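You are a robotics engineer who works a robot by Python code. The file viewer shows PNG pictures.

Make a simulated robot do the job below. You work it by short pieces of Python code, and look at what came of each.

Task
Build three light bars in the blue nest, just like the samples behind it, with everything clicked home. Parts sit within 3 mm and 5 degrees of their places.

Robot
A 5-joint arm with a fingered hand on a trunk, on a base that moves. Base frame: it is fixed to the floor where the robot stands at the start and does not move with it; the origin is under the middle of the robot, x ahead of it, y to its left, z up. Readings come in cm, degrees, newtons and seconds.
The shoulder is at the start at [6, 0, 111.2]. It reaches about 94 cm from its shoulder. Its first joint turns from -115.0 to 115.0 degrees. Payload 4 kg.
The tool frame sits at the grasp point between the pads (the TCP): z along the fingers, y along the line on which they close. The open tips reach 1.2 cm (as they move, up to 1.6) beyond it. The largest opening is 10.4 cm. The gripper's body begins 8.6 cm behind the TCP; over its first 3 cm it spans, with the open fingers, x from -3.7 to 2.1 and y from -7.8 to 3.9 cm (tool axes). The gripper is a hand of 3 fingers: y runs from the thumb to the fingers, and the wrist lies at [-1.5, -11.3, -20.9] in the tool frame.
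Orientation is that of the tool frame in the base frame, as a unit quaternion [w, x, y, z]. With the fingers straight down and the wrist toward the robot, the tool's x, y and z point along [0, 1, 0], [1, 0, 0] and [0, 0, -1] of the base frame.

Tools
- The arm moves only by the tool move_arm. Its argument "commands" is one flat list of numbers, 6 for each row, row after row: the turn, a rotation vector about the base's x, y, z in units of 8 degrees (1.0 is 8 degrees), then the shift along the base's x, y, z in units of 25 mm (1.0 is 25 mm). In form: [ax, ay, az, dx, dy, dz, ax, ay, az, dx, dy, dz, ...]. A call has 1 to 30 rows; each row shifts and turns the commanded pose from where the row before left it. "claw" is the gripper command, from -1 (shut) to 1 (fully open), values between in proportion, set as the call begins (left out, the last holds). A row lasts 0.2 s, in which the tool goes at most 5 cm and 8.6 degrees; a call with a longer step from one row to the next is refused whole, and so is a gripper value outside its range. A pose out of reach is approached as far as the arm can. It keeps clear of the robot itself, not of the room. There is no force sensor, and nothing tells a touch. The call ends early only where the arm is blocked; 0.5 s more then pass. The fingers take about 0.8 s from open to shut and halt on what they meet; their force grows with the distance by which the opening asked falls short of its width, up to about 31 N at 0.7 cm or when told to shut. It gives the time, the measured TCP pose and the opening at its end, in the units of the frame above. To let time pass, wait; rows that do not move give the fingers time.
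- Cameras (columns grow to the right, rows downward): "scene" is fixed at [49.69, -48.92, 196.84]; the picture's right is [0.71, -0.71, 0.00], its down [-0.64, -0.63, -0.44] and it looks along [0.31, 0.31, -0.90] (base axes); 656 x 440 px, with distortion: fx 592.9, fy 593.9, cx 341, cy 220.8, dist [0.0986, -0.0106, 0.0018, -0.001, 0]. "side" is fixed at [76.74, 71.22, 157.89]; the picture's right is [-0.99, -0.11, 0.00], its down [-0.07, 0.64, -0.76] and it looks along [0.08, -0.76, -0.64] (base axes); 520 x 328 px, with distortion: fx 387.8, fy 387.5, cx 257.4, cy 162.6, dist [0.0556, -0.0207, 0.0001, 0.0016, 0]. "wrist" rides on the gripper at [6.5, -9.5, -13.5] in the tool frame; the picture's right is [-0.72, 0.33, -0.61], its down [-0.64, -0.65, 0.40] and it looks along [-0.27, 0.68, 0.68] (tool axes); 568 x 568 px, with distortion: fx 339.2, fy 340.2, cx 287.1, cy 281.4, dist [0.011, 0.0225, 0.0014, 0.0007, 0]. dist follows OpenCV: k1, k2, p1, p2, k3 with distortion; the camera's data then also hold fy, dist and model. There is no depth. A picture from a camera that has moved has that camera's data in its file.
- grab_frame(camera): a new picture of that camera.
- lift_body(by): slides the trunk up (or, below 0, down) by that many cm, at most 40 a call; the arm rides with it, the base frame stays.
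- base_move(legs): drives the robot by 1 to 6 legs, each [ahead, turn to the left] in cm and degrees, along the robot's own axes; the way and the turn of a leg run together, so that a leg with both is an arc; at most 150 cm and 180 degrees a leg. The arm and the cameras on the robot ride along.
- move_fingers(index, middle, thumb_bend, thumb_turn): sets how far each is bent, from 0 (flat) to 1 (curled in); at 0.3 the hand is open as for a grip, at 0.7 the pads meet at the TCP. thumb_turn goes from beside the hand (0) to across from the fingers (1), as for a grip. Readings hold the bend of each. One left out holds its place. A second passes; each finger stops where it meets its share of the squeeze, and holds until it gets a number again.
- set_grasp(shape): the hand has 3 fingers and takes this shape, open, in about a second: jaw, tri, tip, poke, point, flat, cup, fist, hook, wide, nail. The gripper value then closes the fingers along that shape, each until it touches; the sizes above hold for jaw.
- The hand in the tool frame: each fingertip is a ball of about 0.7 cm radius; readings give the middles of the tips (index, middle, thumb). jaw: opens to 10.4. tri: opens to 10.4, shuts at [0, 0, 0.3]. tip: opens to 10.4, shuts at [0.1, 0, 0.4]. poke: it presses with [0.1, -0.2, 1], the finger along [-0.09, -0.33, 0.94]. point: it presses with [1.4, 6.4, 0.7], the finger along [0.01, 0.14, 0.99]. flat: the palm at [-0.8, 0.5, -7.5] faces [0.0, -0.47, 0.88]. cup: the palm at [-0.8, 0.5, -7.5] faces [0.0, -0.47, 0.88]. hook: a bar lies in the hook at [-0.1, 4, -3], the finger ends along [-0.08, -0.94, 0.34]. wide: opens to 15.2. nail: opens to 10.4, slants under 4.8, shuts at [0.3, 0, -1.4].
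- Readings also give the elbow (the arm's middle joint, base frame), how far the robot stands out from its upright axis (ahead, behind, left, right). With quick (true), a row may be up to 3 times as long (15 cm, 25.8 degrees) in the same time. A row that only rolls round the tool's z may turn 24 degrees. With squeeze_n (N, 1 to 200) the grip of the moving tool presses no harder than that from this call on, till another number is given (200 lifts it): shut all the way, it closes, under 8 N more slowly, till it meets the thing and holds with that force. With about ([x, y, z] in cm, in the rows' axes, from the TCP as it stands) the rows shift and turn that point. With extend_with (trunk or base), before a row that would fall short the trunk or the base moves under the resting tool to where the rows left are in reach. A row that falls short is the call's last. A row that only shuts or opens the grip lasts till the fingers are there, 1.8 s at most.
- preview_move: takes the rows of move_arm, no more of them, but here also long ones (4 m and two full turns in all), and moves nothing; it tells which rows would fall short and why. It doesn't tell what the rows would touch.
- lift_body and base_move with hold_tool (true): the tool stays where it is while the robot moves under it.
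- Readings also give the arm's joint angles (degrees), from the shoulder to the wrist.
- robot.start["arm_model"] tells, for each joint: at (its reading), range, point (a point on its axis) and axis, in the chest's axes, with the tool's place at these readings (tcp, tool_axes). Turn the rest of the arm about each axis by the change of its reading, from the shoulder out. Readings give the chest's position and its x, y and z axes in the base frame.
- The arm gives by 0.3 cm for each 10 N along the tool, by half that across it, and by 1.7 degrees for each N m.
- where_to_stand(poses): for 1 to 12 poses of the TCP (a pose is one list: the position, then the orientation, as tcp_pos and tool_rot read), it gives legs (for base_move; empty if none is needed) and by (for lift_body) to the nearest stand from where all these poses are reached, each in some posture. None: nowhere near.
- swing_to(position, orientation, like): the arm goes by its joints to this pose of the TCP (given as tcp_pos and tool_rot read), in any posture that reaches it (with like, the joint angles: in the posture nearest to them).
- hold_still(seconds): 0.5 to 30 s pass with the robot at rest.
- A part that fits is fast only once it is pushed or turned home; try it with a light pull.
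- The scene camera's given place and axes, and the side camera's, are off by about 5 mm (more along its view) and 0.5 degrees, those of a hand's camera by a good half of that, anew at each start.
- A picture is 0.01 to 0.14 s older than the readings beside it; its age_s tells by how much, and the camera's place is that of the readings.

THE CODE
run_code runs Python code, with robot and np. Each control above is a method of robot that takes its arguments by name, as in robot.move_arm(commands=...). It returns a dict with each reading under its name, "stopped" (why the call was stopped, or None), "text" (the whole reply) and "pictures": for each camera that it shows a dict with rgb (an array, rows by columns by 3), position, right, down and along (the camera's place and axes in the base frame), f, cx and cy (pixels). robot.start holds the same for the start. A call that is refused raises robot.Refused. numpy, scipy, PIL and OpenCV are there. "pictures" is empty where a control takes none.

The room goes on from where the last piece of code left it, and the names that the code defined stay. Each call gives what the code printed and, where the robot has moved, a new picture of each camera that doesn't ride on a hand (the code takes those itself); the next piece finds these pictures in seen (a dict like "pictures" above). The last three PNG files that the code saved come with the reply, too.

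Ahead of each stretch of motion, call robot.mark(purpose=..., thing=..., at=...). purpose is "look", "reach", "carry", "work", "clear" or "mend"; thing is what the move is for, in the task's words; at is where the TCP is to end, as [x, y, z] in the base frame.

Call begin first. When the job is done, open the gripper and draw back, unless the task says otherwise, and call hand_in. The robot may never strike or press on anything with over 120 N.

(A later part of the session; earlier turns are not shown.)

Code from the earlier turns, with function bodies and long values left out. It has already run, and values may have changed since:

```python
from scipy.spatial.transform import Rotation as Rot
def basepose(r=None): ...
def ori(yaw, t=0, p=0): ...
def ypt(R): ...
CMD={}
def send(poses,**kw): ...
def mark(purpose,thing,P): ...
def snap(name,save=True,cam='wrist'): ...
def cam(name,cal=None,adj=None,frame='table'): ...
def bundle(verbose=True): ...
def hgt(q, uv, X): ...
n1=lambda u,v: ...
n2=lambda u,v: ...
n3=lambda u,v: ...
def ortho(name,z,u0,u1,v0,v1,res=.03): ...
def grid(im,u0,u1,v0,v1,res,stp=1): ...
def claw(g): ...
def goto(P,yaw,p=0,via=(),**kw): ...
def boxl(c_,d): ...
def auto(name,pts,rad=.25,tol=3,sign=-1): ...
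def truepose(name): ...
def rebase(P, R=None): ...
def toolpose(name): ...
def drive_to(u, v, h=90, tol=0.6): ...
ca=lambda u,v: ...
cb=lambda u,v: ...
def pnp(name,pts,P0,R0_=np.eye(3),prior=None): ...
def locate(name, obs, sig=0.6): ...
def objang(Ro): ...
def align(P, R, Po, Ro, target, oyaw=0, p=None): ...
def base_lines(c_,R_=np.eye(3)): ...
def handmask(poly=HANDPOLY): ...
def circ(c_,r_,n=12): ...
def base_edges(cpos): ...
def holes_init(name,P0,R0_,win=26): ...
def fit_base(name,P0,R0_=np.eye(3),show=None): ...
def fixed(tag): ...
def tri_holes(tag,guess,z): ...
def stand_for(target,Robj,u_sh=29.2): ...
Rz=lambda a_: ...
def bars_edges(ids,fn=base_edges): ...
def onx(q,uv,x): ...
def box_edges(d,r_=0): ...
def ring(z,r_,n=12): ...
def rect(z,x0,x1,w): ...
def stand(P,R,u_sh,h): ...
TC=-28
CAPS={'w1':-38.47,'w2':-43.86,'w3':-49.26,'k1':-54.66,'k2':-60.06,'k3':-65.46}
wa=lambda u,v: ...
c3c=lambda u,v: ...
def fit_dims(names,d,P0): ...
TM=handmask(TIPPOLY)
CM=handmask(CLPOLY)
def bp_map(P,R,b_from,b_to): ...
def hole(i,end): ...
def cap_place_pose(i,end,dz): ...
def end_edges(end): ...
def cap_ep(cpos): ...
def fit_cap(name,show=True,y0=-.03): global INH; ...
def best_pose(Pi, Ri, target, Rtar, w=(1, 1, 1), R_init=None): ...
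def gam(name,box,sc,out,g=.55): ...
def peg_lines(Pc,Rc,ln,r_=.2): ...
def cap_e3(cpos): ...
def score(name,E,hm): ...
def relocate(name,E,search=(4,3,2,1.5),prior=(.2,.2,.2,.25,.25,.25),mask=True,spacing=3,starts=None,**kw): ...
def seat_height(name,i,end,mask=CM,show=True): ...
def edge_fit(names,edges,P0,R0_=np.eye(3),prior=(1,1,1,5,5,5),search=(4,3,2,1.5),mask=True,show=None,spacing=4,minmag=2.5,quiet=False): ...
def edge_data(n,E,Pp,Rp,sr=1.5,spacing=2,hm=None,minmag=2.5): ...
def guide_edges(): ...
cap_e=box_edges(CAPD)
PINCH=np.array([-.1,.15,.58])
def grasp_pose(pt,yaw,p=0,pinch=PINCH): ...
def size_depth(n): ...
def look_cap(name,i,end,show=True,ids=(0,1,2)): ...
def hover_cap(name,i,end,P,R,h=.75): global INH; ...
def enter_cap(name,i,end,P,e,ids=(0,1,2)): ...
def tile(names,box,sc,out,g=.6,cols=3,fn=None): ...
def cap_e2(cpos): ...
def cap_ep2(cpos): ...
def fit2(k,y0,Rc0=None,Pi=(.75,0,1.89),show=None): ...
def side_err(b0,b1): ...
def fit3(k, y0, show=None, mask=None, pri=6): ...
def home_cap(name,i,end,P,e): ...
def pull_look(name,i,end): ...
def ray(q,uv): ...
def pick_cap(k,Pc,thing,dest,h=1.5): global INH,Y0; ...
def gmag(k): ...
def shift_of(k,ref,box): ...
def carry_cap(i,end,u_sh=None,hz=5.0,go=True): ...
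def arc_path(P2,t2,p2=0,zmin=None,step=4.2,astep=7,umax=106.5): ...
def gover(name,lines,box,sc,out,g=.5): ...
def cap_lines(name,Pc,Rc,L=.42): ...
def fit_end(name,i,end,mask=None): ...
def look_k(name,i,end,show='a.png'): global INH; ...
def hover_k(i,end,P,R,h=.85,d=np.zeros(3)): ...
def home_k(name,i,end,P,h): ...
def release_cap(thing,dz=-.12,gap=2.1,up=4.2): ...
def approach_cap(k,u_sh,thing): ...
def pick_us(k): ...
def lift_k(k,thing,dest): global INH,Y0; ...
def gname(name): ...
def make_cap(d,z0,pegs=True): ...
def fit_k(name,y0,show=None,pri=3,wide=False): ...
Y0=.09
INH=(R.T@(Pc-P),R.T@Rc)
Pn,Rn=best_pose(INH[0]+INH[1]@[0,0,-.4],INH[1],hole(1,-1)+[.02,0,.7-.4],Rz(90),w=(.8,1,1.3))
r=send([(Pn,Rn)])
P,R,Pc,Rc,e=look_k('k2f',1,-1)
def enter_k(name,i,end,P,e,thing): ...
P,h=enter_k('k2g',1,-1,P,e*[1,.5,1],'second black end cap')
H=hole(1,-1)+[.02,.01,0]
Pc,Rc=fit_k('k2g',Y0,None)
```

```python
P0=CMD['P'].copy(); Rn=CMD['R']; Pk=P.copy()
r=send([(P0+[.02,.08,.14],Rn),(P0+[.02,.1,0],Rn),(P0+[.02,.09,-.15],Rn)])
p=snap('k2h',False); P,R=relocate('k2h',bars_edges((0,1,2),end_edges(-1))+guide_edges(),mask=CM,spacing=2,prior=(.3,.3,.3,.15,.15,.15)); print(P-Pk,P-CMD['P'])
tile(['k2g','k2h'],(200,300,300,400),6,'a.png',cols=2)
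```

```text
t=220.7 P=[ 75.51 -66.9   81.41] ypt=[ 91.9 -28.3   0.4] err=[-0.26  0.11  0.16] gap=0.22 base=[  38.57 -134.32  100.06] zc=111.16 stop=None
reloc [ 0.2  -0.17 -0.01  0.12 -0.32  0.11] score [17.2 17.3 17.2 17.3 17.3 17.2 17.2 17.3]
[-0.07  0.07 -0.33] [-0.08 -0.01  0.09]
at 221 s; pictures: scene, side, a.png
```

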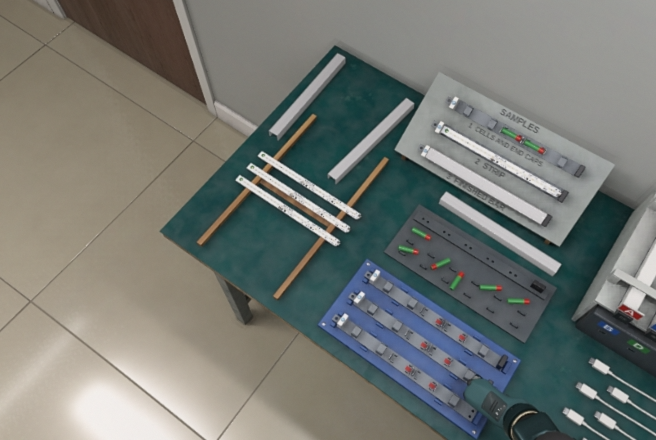

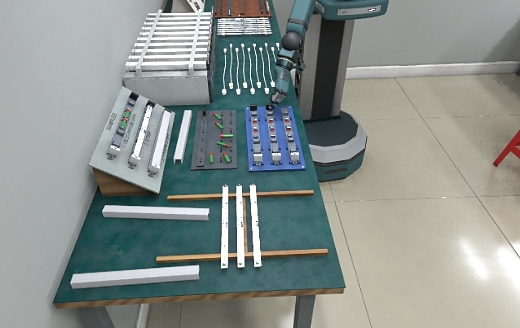

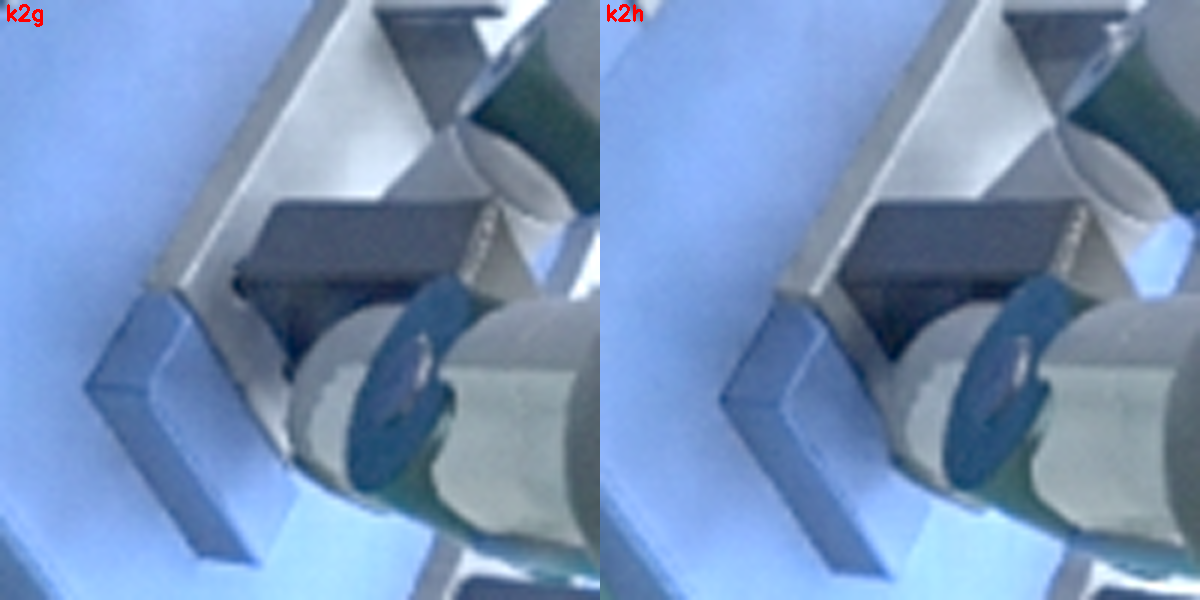

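```python
def home_k(name,i,end,P,h,pull=.28):
    rebase(P); Rn=CMD['R']; Ps=P-[0,0,h]
    r=send([(Ps-[0,0,z_],Rn) for z_ in (.25,.6,.9,.9)]+[(Ps+[0,0,z_],Rn) for z_ in (-.3,pull)],squeeze_n=28)
    p=snap(name,False); P,R=relocate(name,bars_edges([j for j in range(3) if j!=i],end_edges(end))+guide_edges(),mask=CM,spacing=2,prior=(.3,.3,.3,.15,.15,.15))
    print('tool rise',P-Ps); return P
P=home_k('k2i',1,-1,P,.05)
tile(['k2h','k2i'],(200,300,300,400),6,'a.png',cols=2)
```

```text
t=222.2 P=[ 75.58 -66.84  81.4 ] ypt=[ 91.9 -28.3   0.4] err=[-0.11  0.18 -0.18] gap=0.18 base=[  38.57 -134.32  100.06] zc=111.14 stop=None
reloc [ 0.17 -0.09  0.01  0.21 -0.45  0.11] score [19.1 18.1 19.1 19.1]
tool rise [0.07 0.06 0.14]
at 222 s; pictures: scene, side, a.png
```

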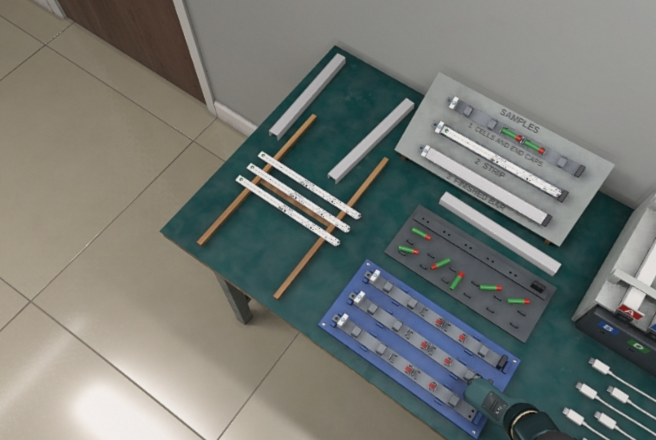

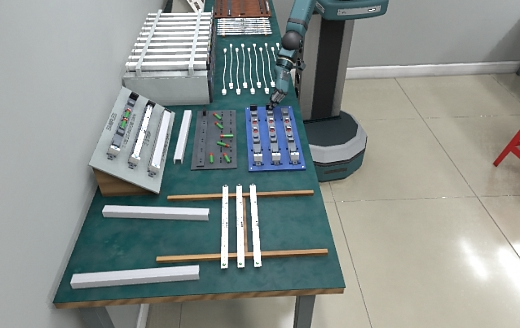

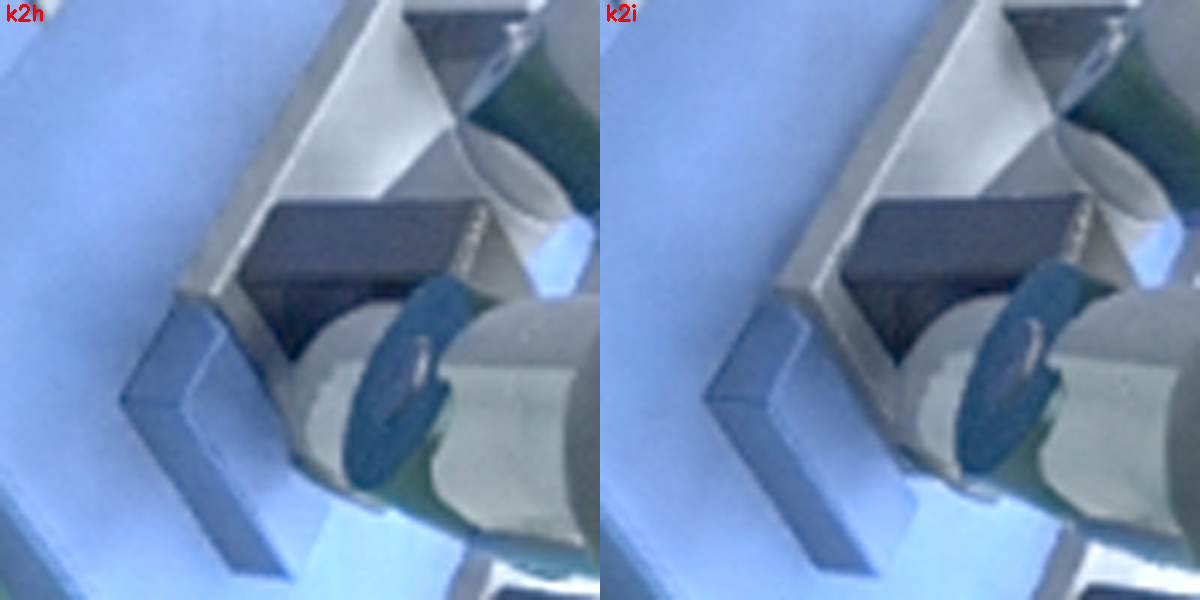

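```python
r=release_cap('second black end cap',dz=-.15,gap=1.6,up=5)
p=snap('k2j',False)
def pick_us(k):
    G=np.array([100.25,CAPS[k]+.07,81.0]); c_=[(abs(side_err(basepose(),stand(G,ori(0,TC),us,77))[0]-.8),us) for us in np.arange(36,40.8,.25)]; print(min(c_)); return min(c_)[1]
p=approach_cap('k3',pick_us('k3'),'third black end cap')
Pc,Rc=edge_fit('k3a',cap_e,[100.28,CAPS['k3']-.1,79.1],prior=(.3,.3,.005,.05,.05,.05),mask=TM,spacing=1.5,search=(7,4,2,1.5),minmag=1.5,show=dict(box=(130,250,330,450),sc=4))
gam('k2j',(100,230,300,430),4,'a.png')
```

```text
t=222.8 P=[ 75.61 -66.88  81.51] ypt=[ 91.9 -28.6   0.2] err=[-0.07  0.15  0.08] gap=0.16 base=[  38.59 -134.33  100.06] zc=111.17 stop=None
t=224.1 P=[ 75.53 -67.06  81.23] ypt=[ 92.1 -28.6   0.4] err=[-0.15 -0.03 -0.2 ] gap=1.5 base=[  38.57 -134.32  100.06] zc=111.16 stop=None
t=225.2 P=[ 75.62 -66.95  86.38] ypt=[ 91.9 -28.5   0.4] err=[-0.06  0.08 -0.05] gap=1.5 base=[  38.57 -134.3   100.06] zc=111.16 stop=None
(np.float64(0.9763349834334651), np.float64(40.75))
[ 39.4  -32.73  77.  ] [[np.float64(102.24755990387709), np.float64(-23.06228183844216)]]
t=230.7 P=[102.67  17.03  86.39] ypt=[ 68.2 -28.4   0.3] err=[0. 0. 0.] gap=1.5 base=[ 41.92 -29.81  76.37] zc=111.14 stop=None
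t=235.0 P=[100.4  -65.37  84.28] ypt=[  0.1 -31.7   0.1] err=[ 0.15  0.02 -0.02] gap=1.85 base=[ 41.91 -29.85  76.3 ] zc=111.14 stop=None
19 [[0.03, 1.81, 0.41], [-0.92, -0.36, -4.68], [0.01, -1.91, 0.23]] [111.1, 54.9, 0.0, 85.2, 0.0, -7.2, -45.7]
fit [100.35 -65.62  79.1 ] angles [ 0.03  0.   -0.02] n 88 med 0.36 sd [0.01 0.01 0.01 0.05 0.05 0.05]
at 235 s; pictures: scene, side, o.png, a.png
```

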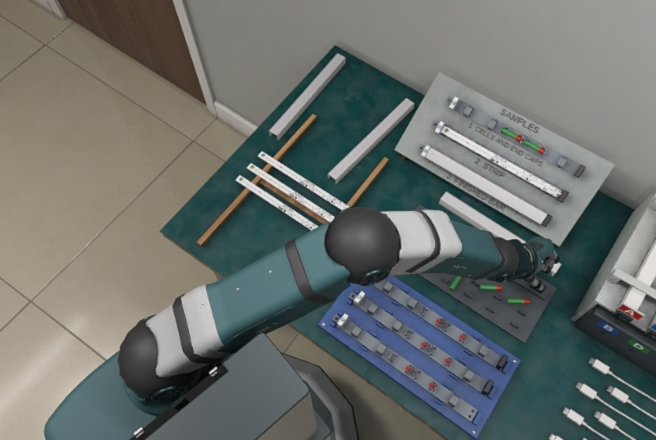

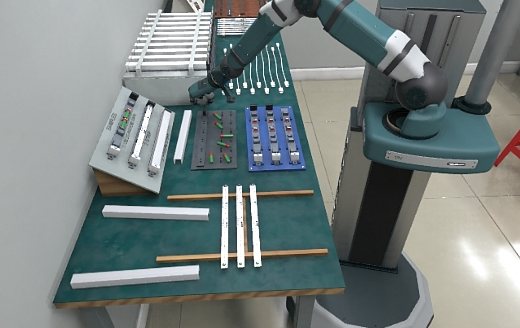

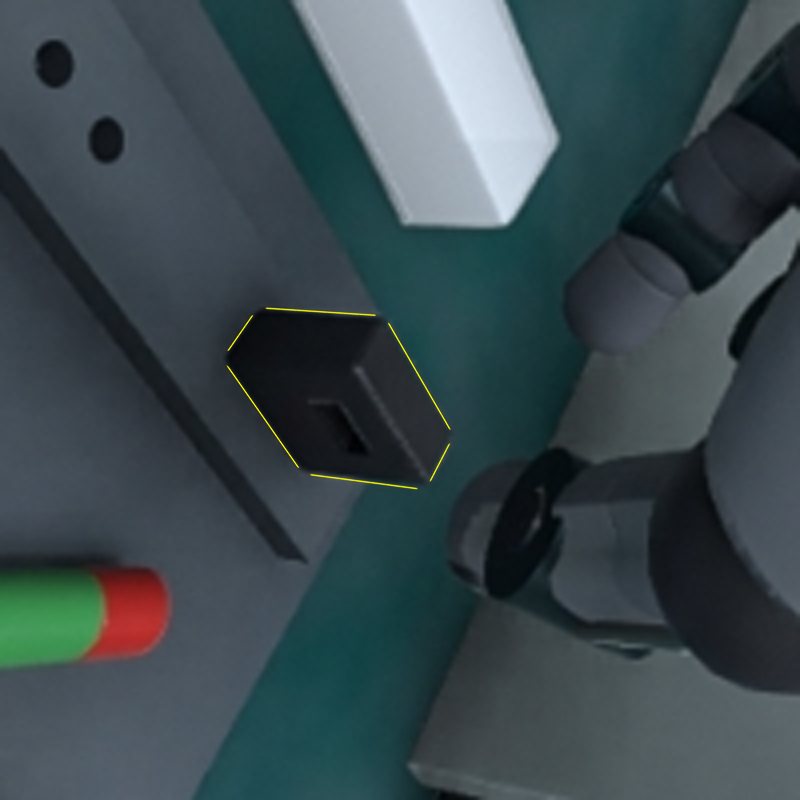

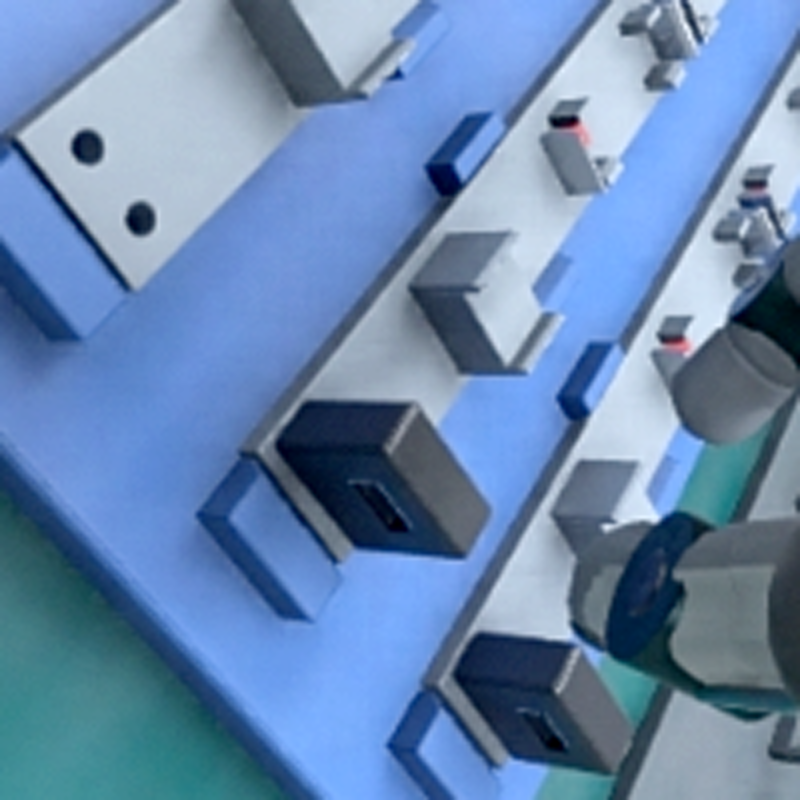

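```python
k='k3'
P,R=truepose(k+'a'); rebase(P,R); G,Rg=grasp_pose(Pc+[0,0,1.35],0); print(G,ypt(Rg))
r=send([(G+[0,0,z_],Rg) for z_ in (2.1,1.1,.4,0)])
p=snap(k+'b',False); P,R=truepose(k+'b')
Pc2,Rc=edge_fit(k+'b',cap_e,Pc,prior=(.15,.15,.03,.05,.05,.05),mask=TM,spacing=1.5,search=(5,3,2,1.5),minmag=1.5); e=(Pc2+Pc)/2+[0,0,1.35]-(P+R@PINCH); print('pinch err',e)
assert np.abs(e).max()<.5
if np.abs(e).max()>.22: G=G+e; send([(G,Rg)])
r=send([(G,Rg)],claw=-1,squeeze_n=12); f_=np.array(r['fingertips']); print(f_); assert f_[0,1]-f_[2,1]>1.65
mark('carry','third black end cap',hole(0,-1)+[-.3,0,1.9])
r=send([(G+[0,0,z_],Rg) for z_ in (.35,1.1,2.3,3.6)]); f_=np.array(r['fingertips']); print(f_); assert f_[0,1]-f_[2,1]>1.65
p=snap('k3c',False); P,R=truepose('k3c'); INH=(np.array([.65,.1,1.7]),R.T.copy()); Y0=.1
print(shift_of('k3c','w2c',(248,352,285,384)))
Pc,Rc=fit_k('k3c',Y0,'a.png',wide=True)
```

```text
[100.2  -65.24  80.89] [ -0.   -31.49   0.  ]
t=236.2 P=[100.1  -65.25  81.03] ypt=[  0.1 -31.8   0.2] err=[-0.1  -0.02  0.14] gap=1.85 base=[ 41.93 -29.86  76.3 ] zc=111.14 stop=None
fit [100.39 -65.62  79.04] angles [-0.    0.   -0.01] n 50 med 0.26 sd [0.03 0.03 0.03 0.05 0.05 0.05]
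pinch err [ 0.02  0.08 -0.15]
t=237.5 P=[100.12 -65.25  81.05] ypt=[  0.1 -31.7   0.1] err=[-0.08 -0.01  0.16] gap=0.39 base=[ 41.93 -29.86  76.3 ] zc=111.14 stop=None
[[ 0.19  0.98  0.39]
 [-0.91 -0.28 -5.22]
 [ 0.02 -0.95  0.29]]
t=239.0 P=[100.23 -65.27  84.58] ypt=[  0.1 -31.7   0.1] err=[ 0.03 -0.03  0.09] gap=0.48 base=[ 41.93 -29.86  76.3 ] zc=111.14 stop=None
[[ 0.19  0.98  0.39]
 [-0.84 -0.17 -5.89]
 [ 0.02 -0.95  0.29]]
[ 0.69  1.4  -3.6 ]
fit_k 87.6 [100.23 -65.17  82.84] [4.67 2.16 4.23] in hand [ 0.99 -0.01  1.44]
at 239 s; pictures: scene, side, a.png
```

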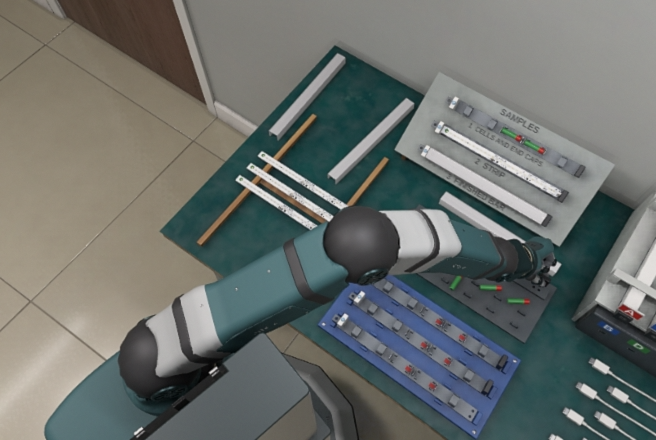

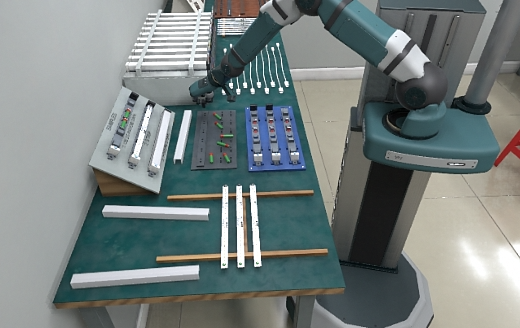

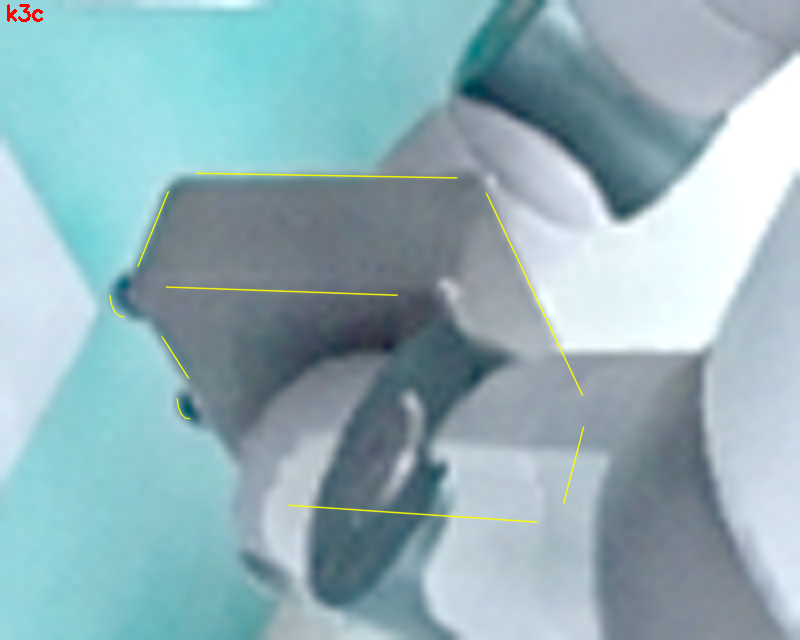

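```python
Y0=.23
INH=(np.array([.92,.15,1.6]),R.T@Rot.from_euler('zxy',[2,1,2],degrees=True).as_matrix())
r=carry_cap(0,-1)
p=snap('k3d',False); P,R=relocate('k3d',bars_edges((0,1,2),end_edges(-1))+guide_edges(),mask=CM,spacing=2,prior=(.3,.3,.3,.15,.15,.15))
print(r['fingertips'],shift_of('k3d','w2c',(248,352,285,384)),[fit_end('k3d',i,-1) for i in range(3)])
Pc,Rc=fit_k('k3d',Y0,'a.png',wide=True); INH=(R.T@(Pc-P),R.T@Rc)
```

```text
[  38.79 -114.59  100.  ] [ 86.92 -32.71  -2.26] (array([  51.22,  126.5 ,   12.31, -131.78,  110.26]), np.float64(3.9828443428595306))
[[101.0, -62.8, 85.2], [102.4, -58.5, 86.4], [103.6, -54.0, 87.4], [104.6, -49.4, 87.9], [105.1, -44.7, 88.0], [105.4, -39.9, 88.0], [105.3, -35.2, 88.0], [104.8, -30.5, 88.0], [103.9, -25.8, 88.0], [102.7, -21.2, 88.0]]
t=242.8 P=[89.7   0.8  86.34] ypt=[ 63.2 -32.6  -2. ] err=[-0.21 -0.1   0.08] gap=0.44 base=[ 41.92 -29.86  76.3 ] zc=111.14 stop=None
[[np.float64(-85.39462438799444), np.float64(23.695438135594912)]]
t=247.1 P=[ 71.08 -65.97  86.36] ypt=[ 86.2 -32.7  -2.2] err=[0. 0. 0.] gap=0.44 base=[  38.92 -112.87   99.23] zc=111.13 stop=None
reloc [ 0.12 -0.05 -0.14  0.33 -0.55  0.24] score [16.6 16.  16.5 16.5]
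[[0.2, 0.87, 0.42], [-0.84, -0.17, -5.89], [0.03, -1.03, 0.27]] [ 0.74 -0.8  -4.4 ] [array([ 0.01,  0.01, -0.  ]), array([-0.02, -0.08, -0.  ]), array([ 0.04, -0.03,  0.  ])]
fit_k 83.3 [ 71.45 -65.77  84.33] [87.81 -0.27  0.07] in hand [0.95 0.19 1.68]
at 247 s; pictures: scene, side, a.png
```

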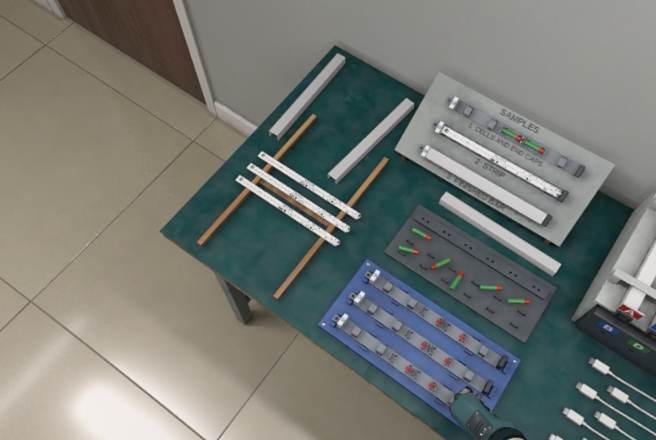

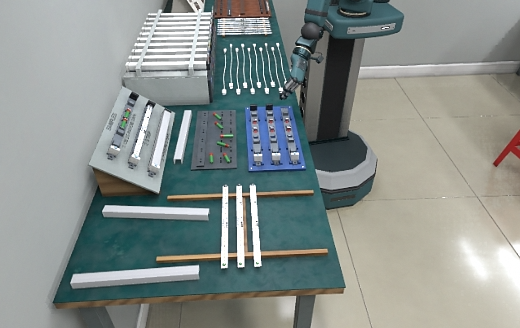

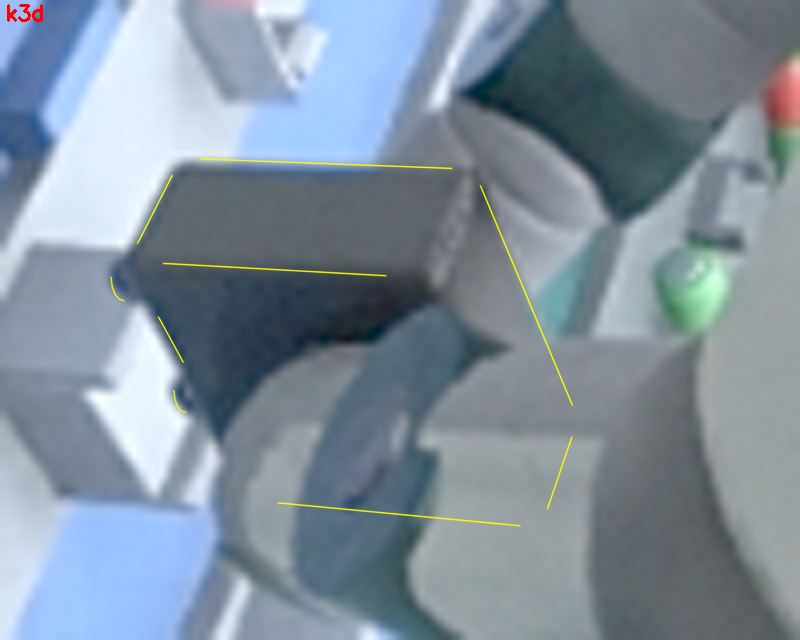

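```python
Y0=.2; Pc,Rc=fit_k('k3d',Y0,None); INH=(R.T@(Pc-P),R.T@Rc)
r=hover_k(0,-1,P,R)
P,R,Pc,Rc,e=look_k('k3e',0,-1); print(r['fingertips'])
```

```text
fit_k 83.5 [ 71.4  -65.81  84.37] [87.58 -0.54 -0.33] in hand [0.97 0.15 1.62]
left over [-1.8   0.9  -0.88] tool [ 88.41 -34.53  -1.27]
t=248.4 P=[ 70.06 -66.99  82.17] ypt=[ 88.1 -33.9  -1.3] err=[-0.27  0.11  0.02] gap=0.44 base=[  38.93 -112.55   99.24] zc=111.1 stop=None
reloc [ 0.27  0.01 -0.08  0.23 -0.48  0.26] score [15.  14.6 15.  15. ]
fit_k 83.2 [ 70.5  -66.77  80.2 ] [88.89 -1.64  0.6 ] in hand [0.97 0.15 1.63]
bar off [0. 0. 0.] peg err [0.04 0.15 0.78] lag [ 0.05  0.14 -0.07] thumb [ 0.76 -0.8  -4.4 ]
[[0.2, 0.87, 0.42], [-0.84, -0.17, -5.89], [0.03, -1.03, 0.27]]
at 248 s; pictures: scene, side, a.png
```

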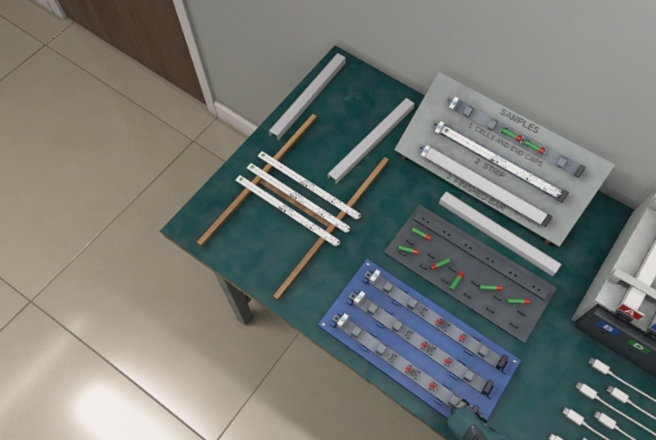

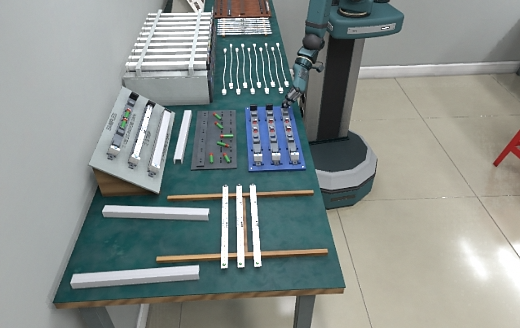

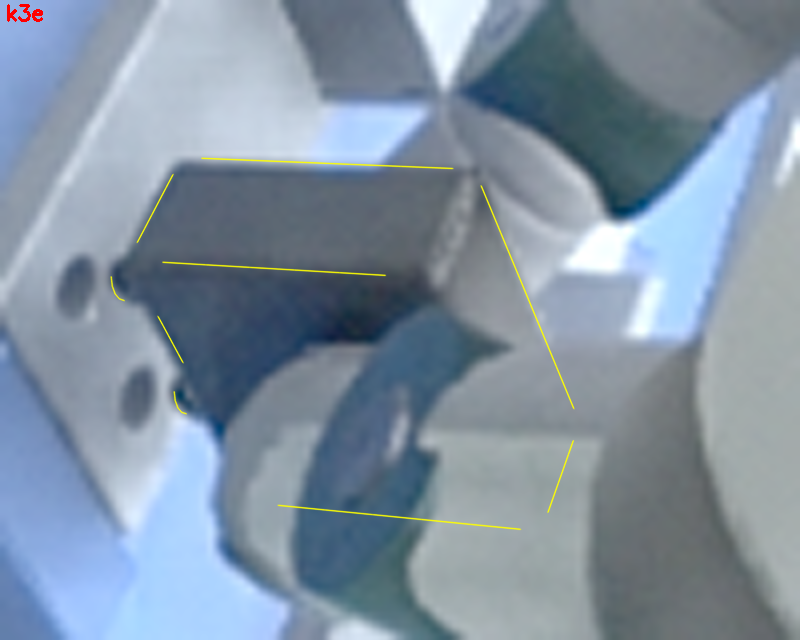

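```python
def enter_k(name,i,end,P,e,thing):
    mark('work',thing,P-[0,0,e[2]])
    Rn=CMD['R']; rebase(P); Pn=P-[e[0],e[1],0]; d=e[2]-.15
    r=send([(Pn-[0,0,d*x],Rn) for x in (.12,.4,.7,1)])
    p=snap(name,False); P2,R2=relocate(name,bars_edges((0,1,2),end_edges(end))+guide_edges(),mask=CM,spacing=2,prior=(.3,.3,.3,.15,.15,.15))
    print('lag',P2-CMD['P'],'height by tool',e[2]+P2[2]-P[2]); return P2,e[2]+P2[2]-P[2]
P,h=enter_k('k3f',0,-1,P,e*[1,.9,1],'third black end cap')
tile(['k2h','k3f'],(200,300,300,400),6,'a.png',cols=2)
```

```text
t=249.5 P=[ 70.05 -67.07  81.7 ] ypt=[ 88.2 -34.1  -1.2] err=[-0.28  0.03  0.25] gap=0.5 base=[  38.91 -112.57   99.23] zc=111.11 stop=None
reloc [ 0.19 -0.03 -0.07  0.24 -0.35  0.1 ] score [12.9 12.8 12.8 12.8]
lag [-0.03 -0.06  0.23] height by tool 0.38345289403584104
at 250 s; pictures: scene, side, a.png
```

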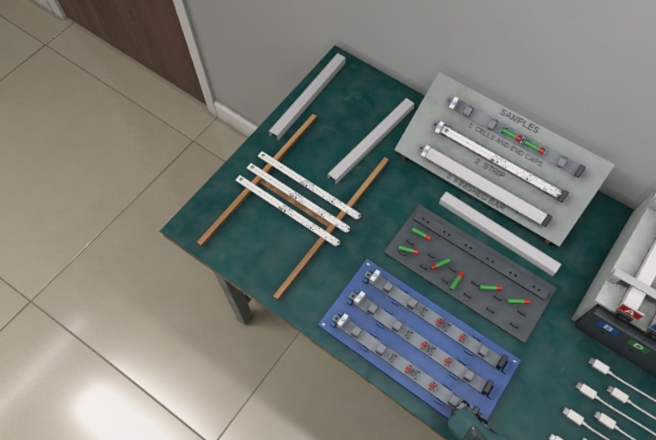

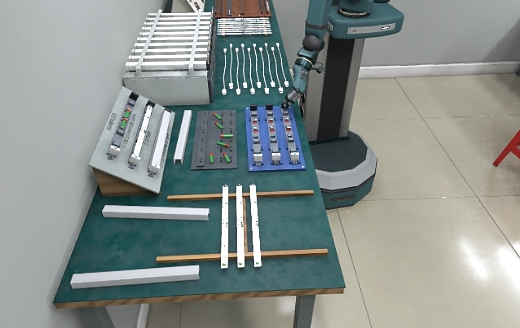

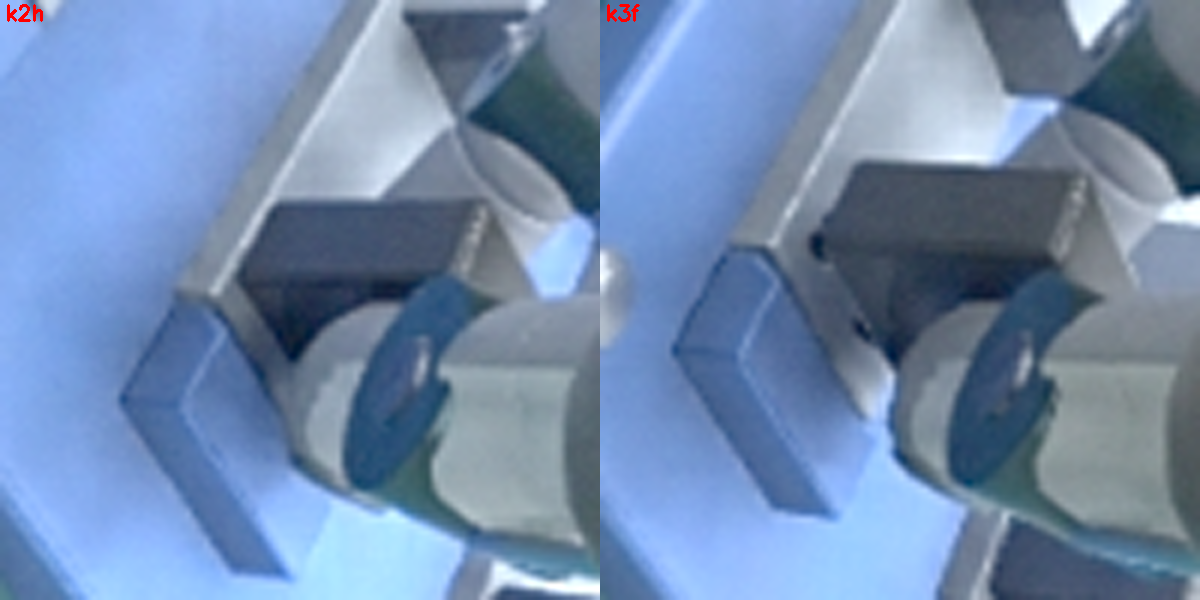

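```python
H=hole(0,-1)
gover('k3f',[circ(H+[u_,0,0],.25) for u_ in (-.6,.6)],(226,328,256,365),24,'a.png',g=.7)
Pc,Rc=fit_k('k3f',Y0,'b.png'); 
for y_ in (-.6,.6):
    X=Pc+Rc@[0,y_,-.47]; c_=cam('k3f')['position']; X2=c_+(X-c_)*(H[2]-c_[2])/(X[2]-c_[2]); print(X-H,X2-H)
```

```text
fit_k 84.0 [ 70.46 -66.97  79.83] [91.65  0.7   0.61] in hand [0.92 0.15 1.63]
[ 0.59 -0.03 -0.07] [ 0.5  -0.09  0.  ]
[-0.61 -0.06 -0.05] [-0.68 -0.11  0.  ]
at 250 s; pictures: a.png, b.png
```

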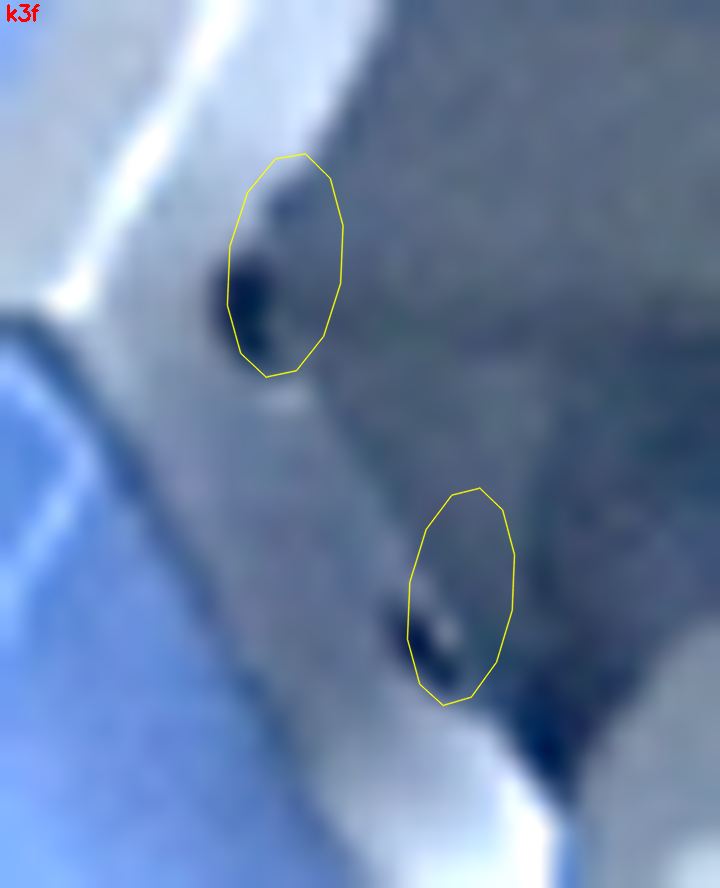

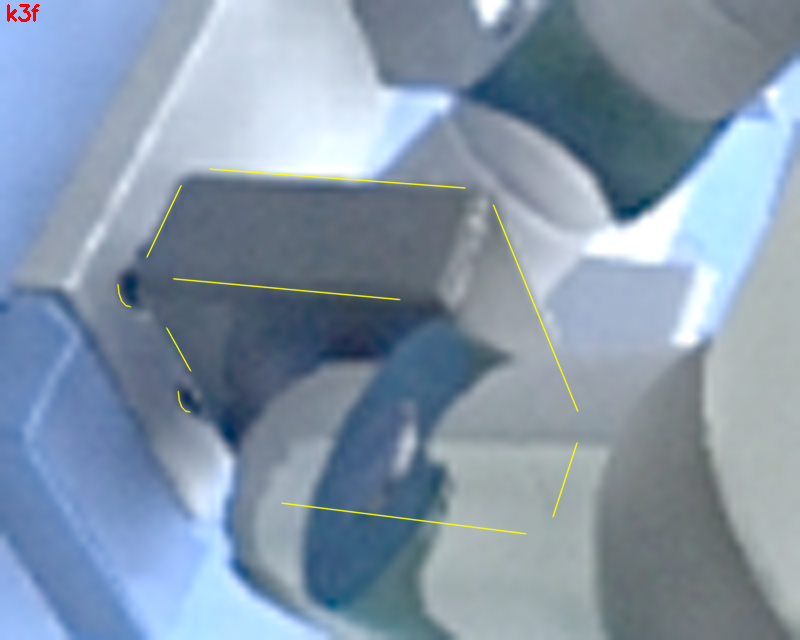

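```python
P0=CMD['P'].copy(); Rn=CMD['R']; Pk=P.copy()
r=send([(P0+[.05,.09,.14],Rn),(P0+[.06,.12,0],Rn),(P0+[.05,.11,-.15],Rn)])
p=snap('k3g',False); P,R=relocate('k3g',bars_edges((0,1,2),end_edges(-1))+guide_edges(),mask=CM,spacing=2,prior=(.3,.3,.3,.15,.15,.15)); print(P-Pk,P-CMD['P'])
tile(['k3f','k3g'],(200,300,300,400),6,'a.png',cols=2)
```

```text
t=250.4 P=[ 69.97 -67.01  81.67] ypt=[ 88.1 -34.   -1.3] err=[-0.41 -0.02  0.37] gap=0.51 base=[  38.89 -112.58   99.23] zc=111.11 stop=None
reloc [ 0.26 -0.04 -0.07  0.22 -0.37  0.13] score [12.6 12.6 12.6 12.7]
[ 0.03  0.11 -0.05] [-0.06 -0.05  0.33]
at 250 s; pictures: scene, side, a.png
```

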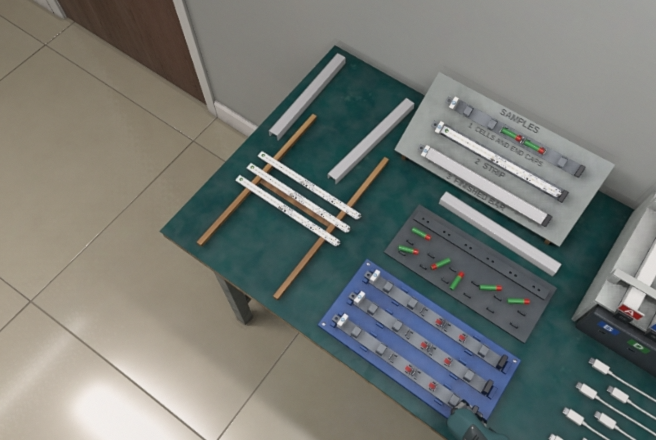

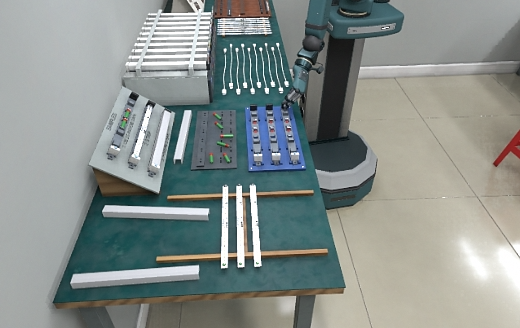

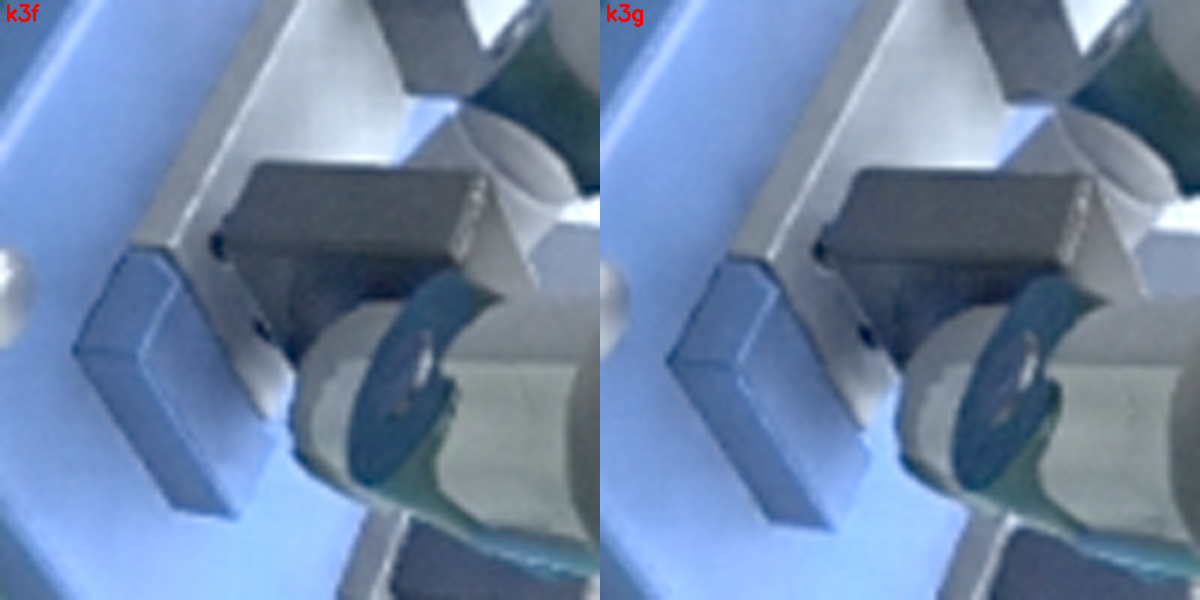

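```python
gover('k3g',[circ(H+[u_,0,0],.25) for u_ in (-.6,.6)],(226,328,256,365),24,'a.png',g=.7)
Pc,Rc=fit_k('k3g',Y0,None); 
for y_ in (-.6,.6):
    X=Pc+Rc@[0,y_,-.47]; c_=cam('k3g')['position']; X2=c_+(X-c_)*(H[2]-c_[2])/(X[2]-c_[2]); print(X-H,X2-H)
gover('k3e',[circ(H+[u_,0,0],.25) for u_ in (-.6,.6)]+bars_edges([0],end_edges(-1)),(216,325,256,372),18,'b.png',g=.7)
gover('k3g',bars_edges([0],end_edges(-1)),(216,325,256,372),18,'c.png',g=.7)
```

```text
fit_k 83.9 [ 70.52 -66.9   79.85] [93.4   0.69  2.44] in hand [0.86 0.11 1.59]
[ 0.65  0.05 -0.05] [ 0.57 -0.    0.  ]
[-0.55 -0.02 -0.04] [-0.6  -0.06  0.  ]
at 250 s; pictures: a.png, b.png, c.png
```

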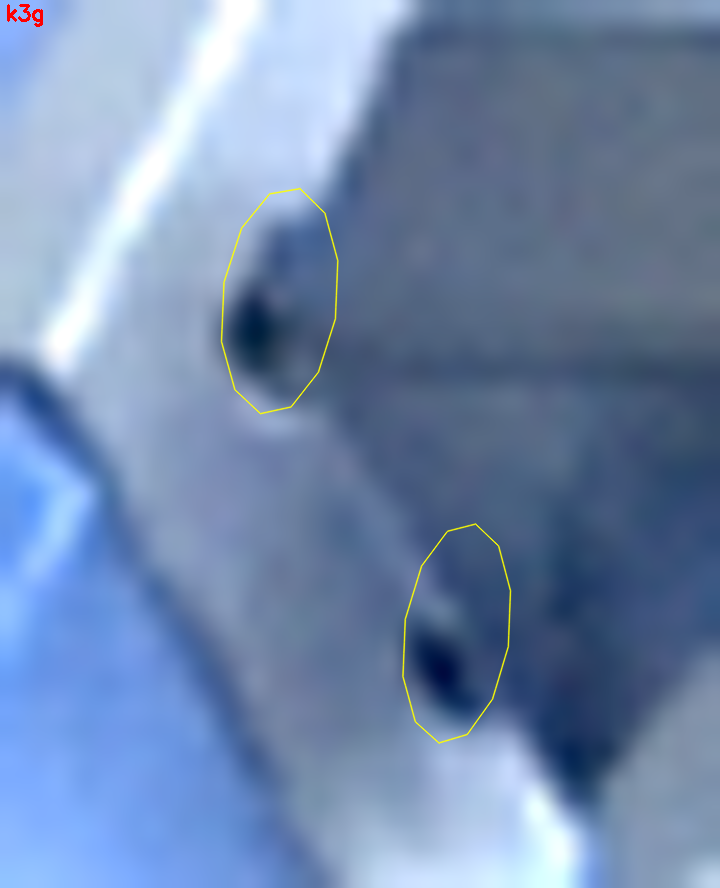

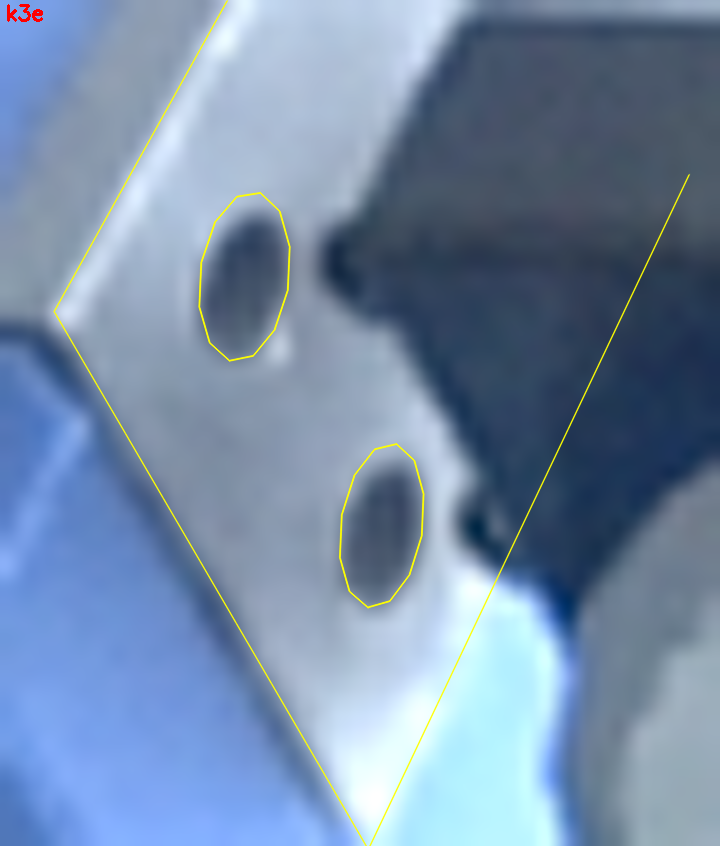

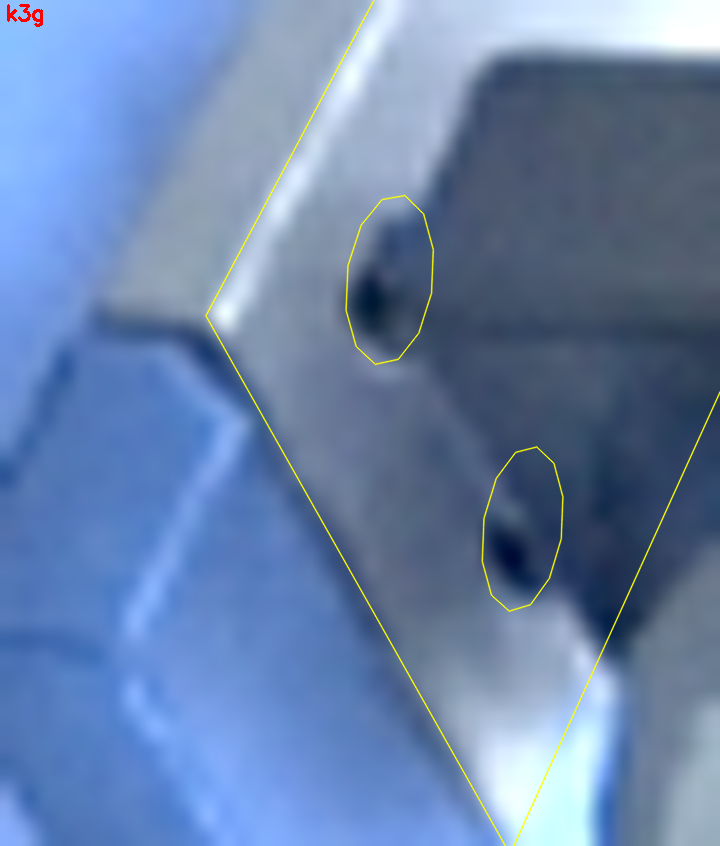

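```python
P0=CMD['P'].copy(); Rn=CMD['R']; Pk=P.copy()
r=send([(P0+[0,0,-.2],Rn),(P0+[-.02,-.02,-.42],Rn),(P0+[-.03,-.04,-.62],Rn)],squeeze_n=26)
p=snap('k3h',False); P,R=relocate('k3h',bars_edges((0,1,2),end_edges(-1))+guide_edges(),mask=CM,spacing=2,prior=(.3,.3,.3,.15,.15,.15)); print(P-Pk,P-CMD['P'])
tile(['k3g','k3h'],(200,300,300,400),6,'a.png',cols=2)
```

```text
t=251.2 P=[ 70.06 -66.89  81.4 ] ypt=[ 88.  -34.3  -1.5] err=[-0.29  0.14  0.72] gap=0.39 base=[  38.76 -112.82   99.23] zc=111.27 stop=None
reloc [ 0.27 -0.02 -0.04  0.23 -0.27  0.03] score [12.4 12.3 12.5 12.4 12.5 12.5 12.5 12.4]
[ 0.06  0.15 -0.26] [0.03 0.13 0.69]
at 251 s; pictures: scene, side, a.png
```

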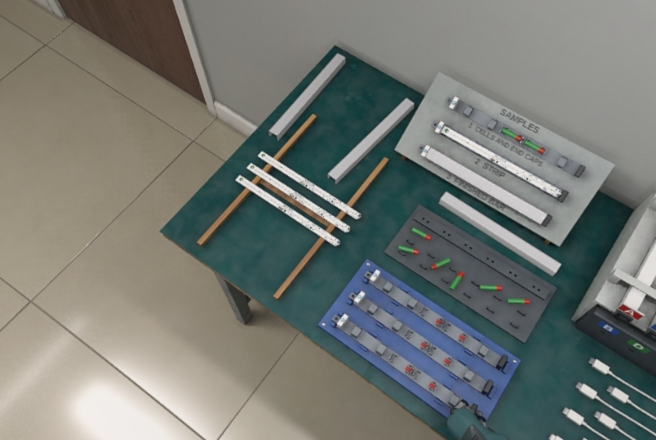

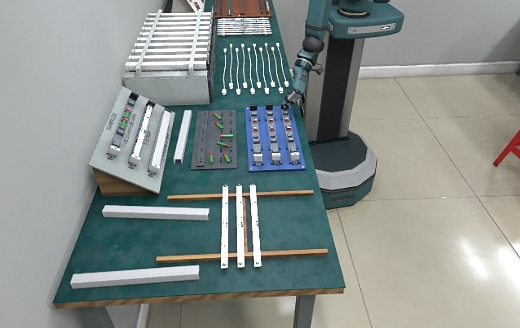

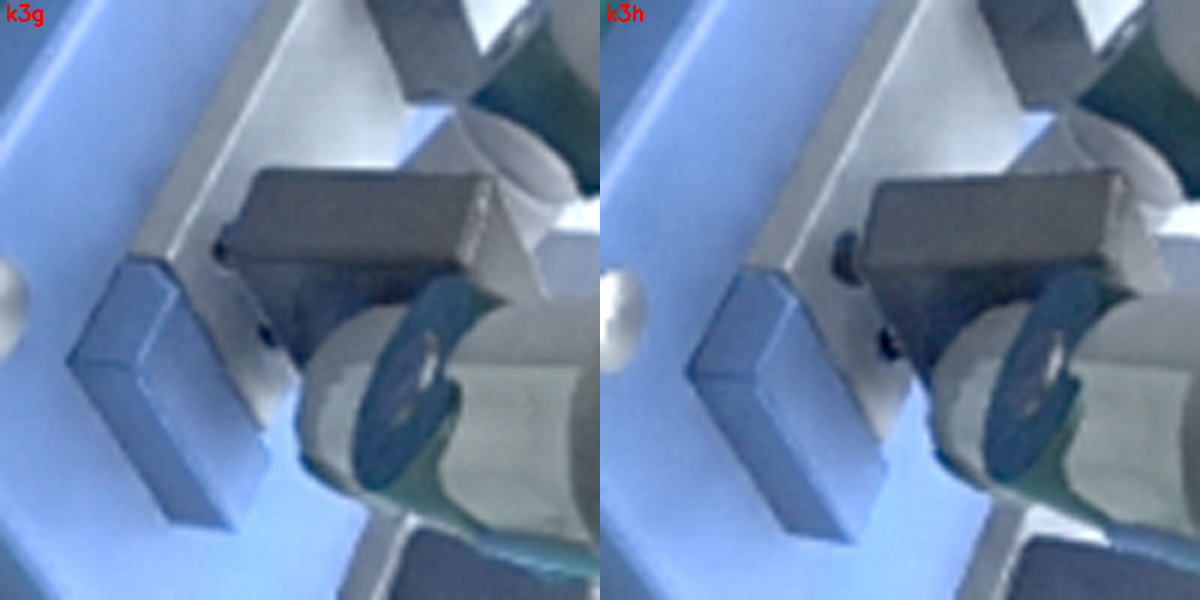

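```python
INH=(np.array([.8,0,1.45]),R.T@Rz(93)@Rot.from_euler('y',8,degrees=True).as_matrix())
Pc,Rc=fit_k('k3h',Y0,'a.png',wide=True,pri=5); print(r['fingertips'],shift_of('k3h','w2c',(248,352,285,384)))
for y_ in (-.6,.6):
    X=Pc+Rc@[0,y_,-.47]; c_=cam('k3h')['position']; X2=c_+(X-c_)*(H[2]-c_[2])/(X[2]-c_[2]); print(X-H,X2-H)
gover('k3h',[circ(H+[u_,0,0],.22) for u_ in (-.6,.6)],(228,330,258,367),24,'b.png',g=.7)
```

```text
fit_k 85.0 [ 70.48 -66.91  79.92] [95.41  1.46  8.15] in hand [ 0.74 -0.05  1.26]
[[0.14, 1.0, 0.36], [-0.84, -0.17, -5.89], [-0.34, -0.83, 0.2]] [ 0.44  5.   -1.6 ]
[0.61 0.01 0.02] [0.64 0.03 0.  ]
[-0.58 -0.11  0.05] [-0.51 -0.05  0.  ]
at 251 s; pictures: a.png, b.png
```

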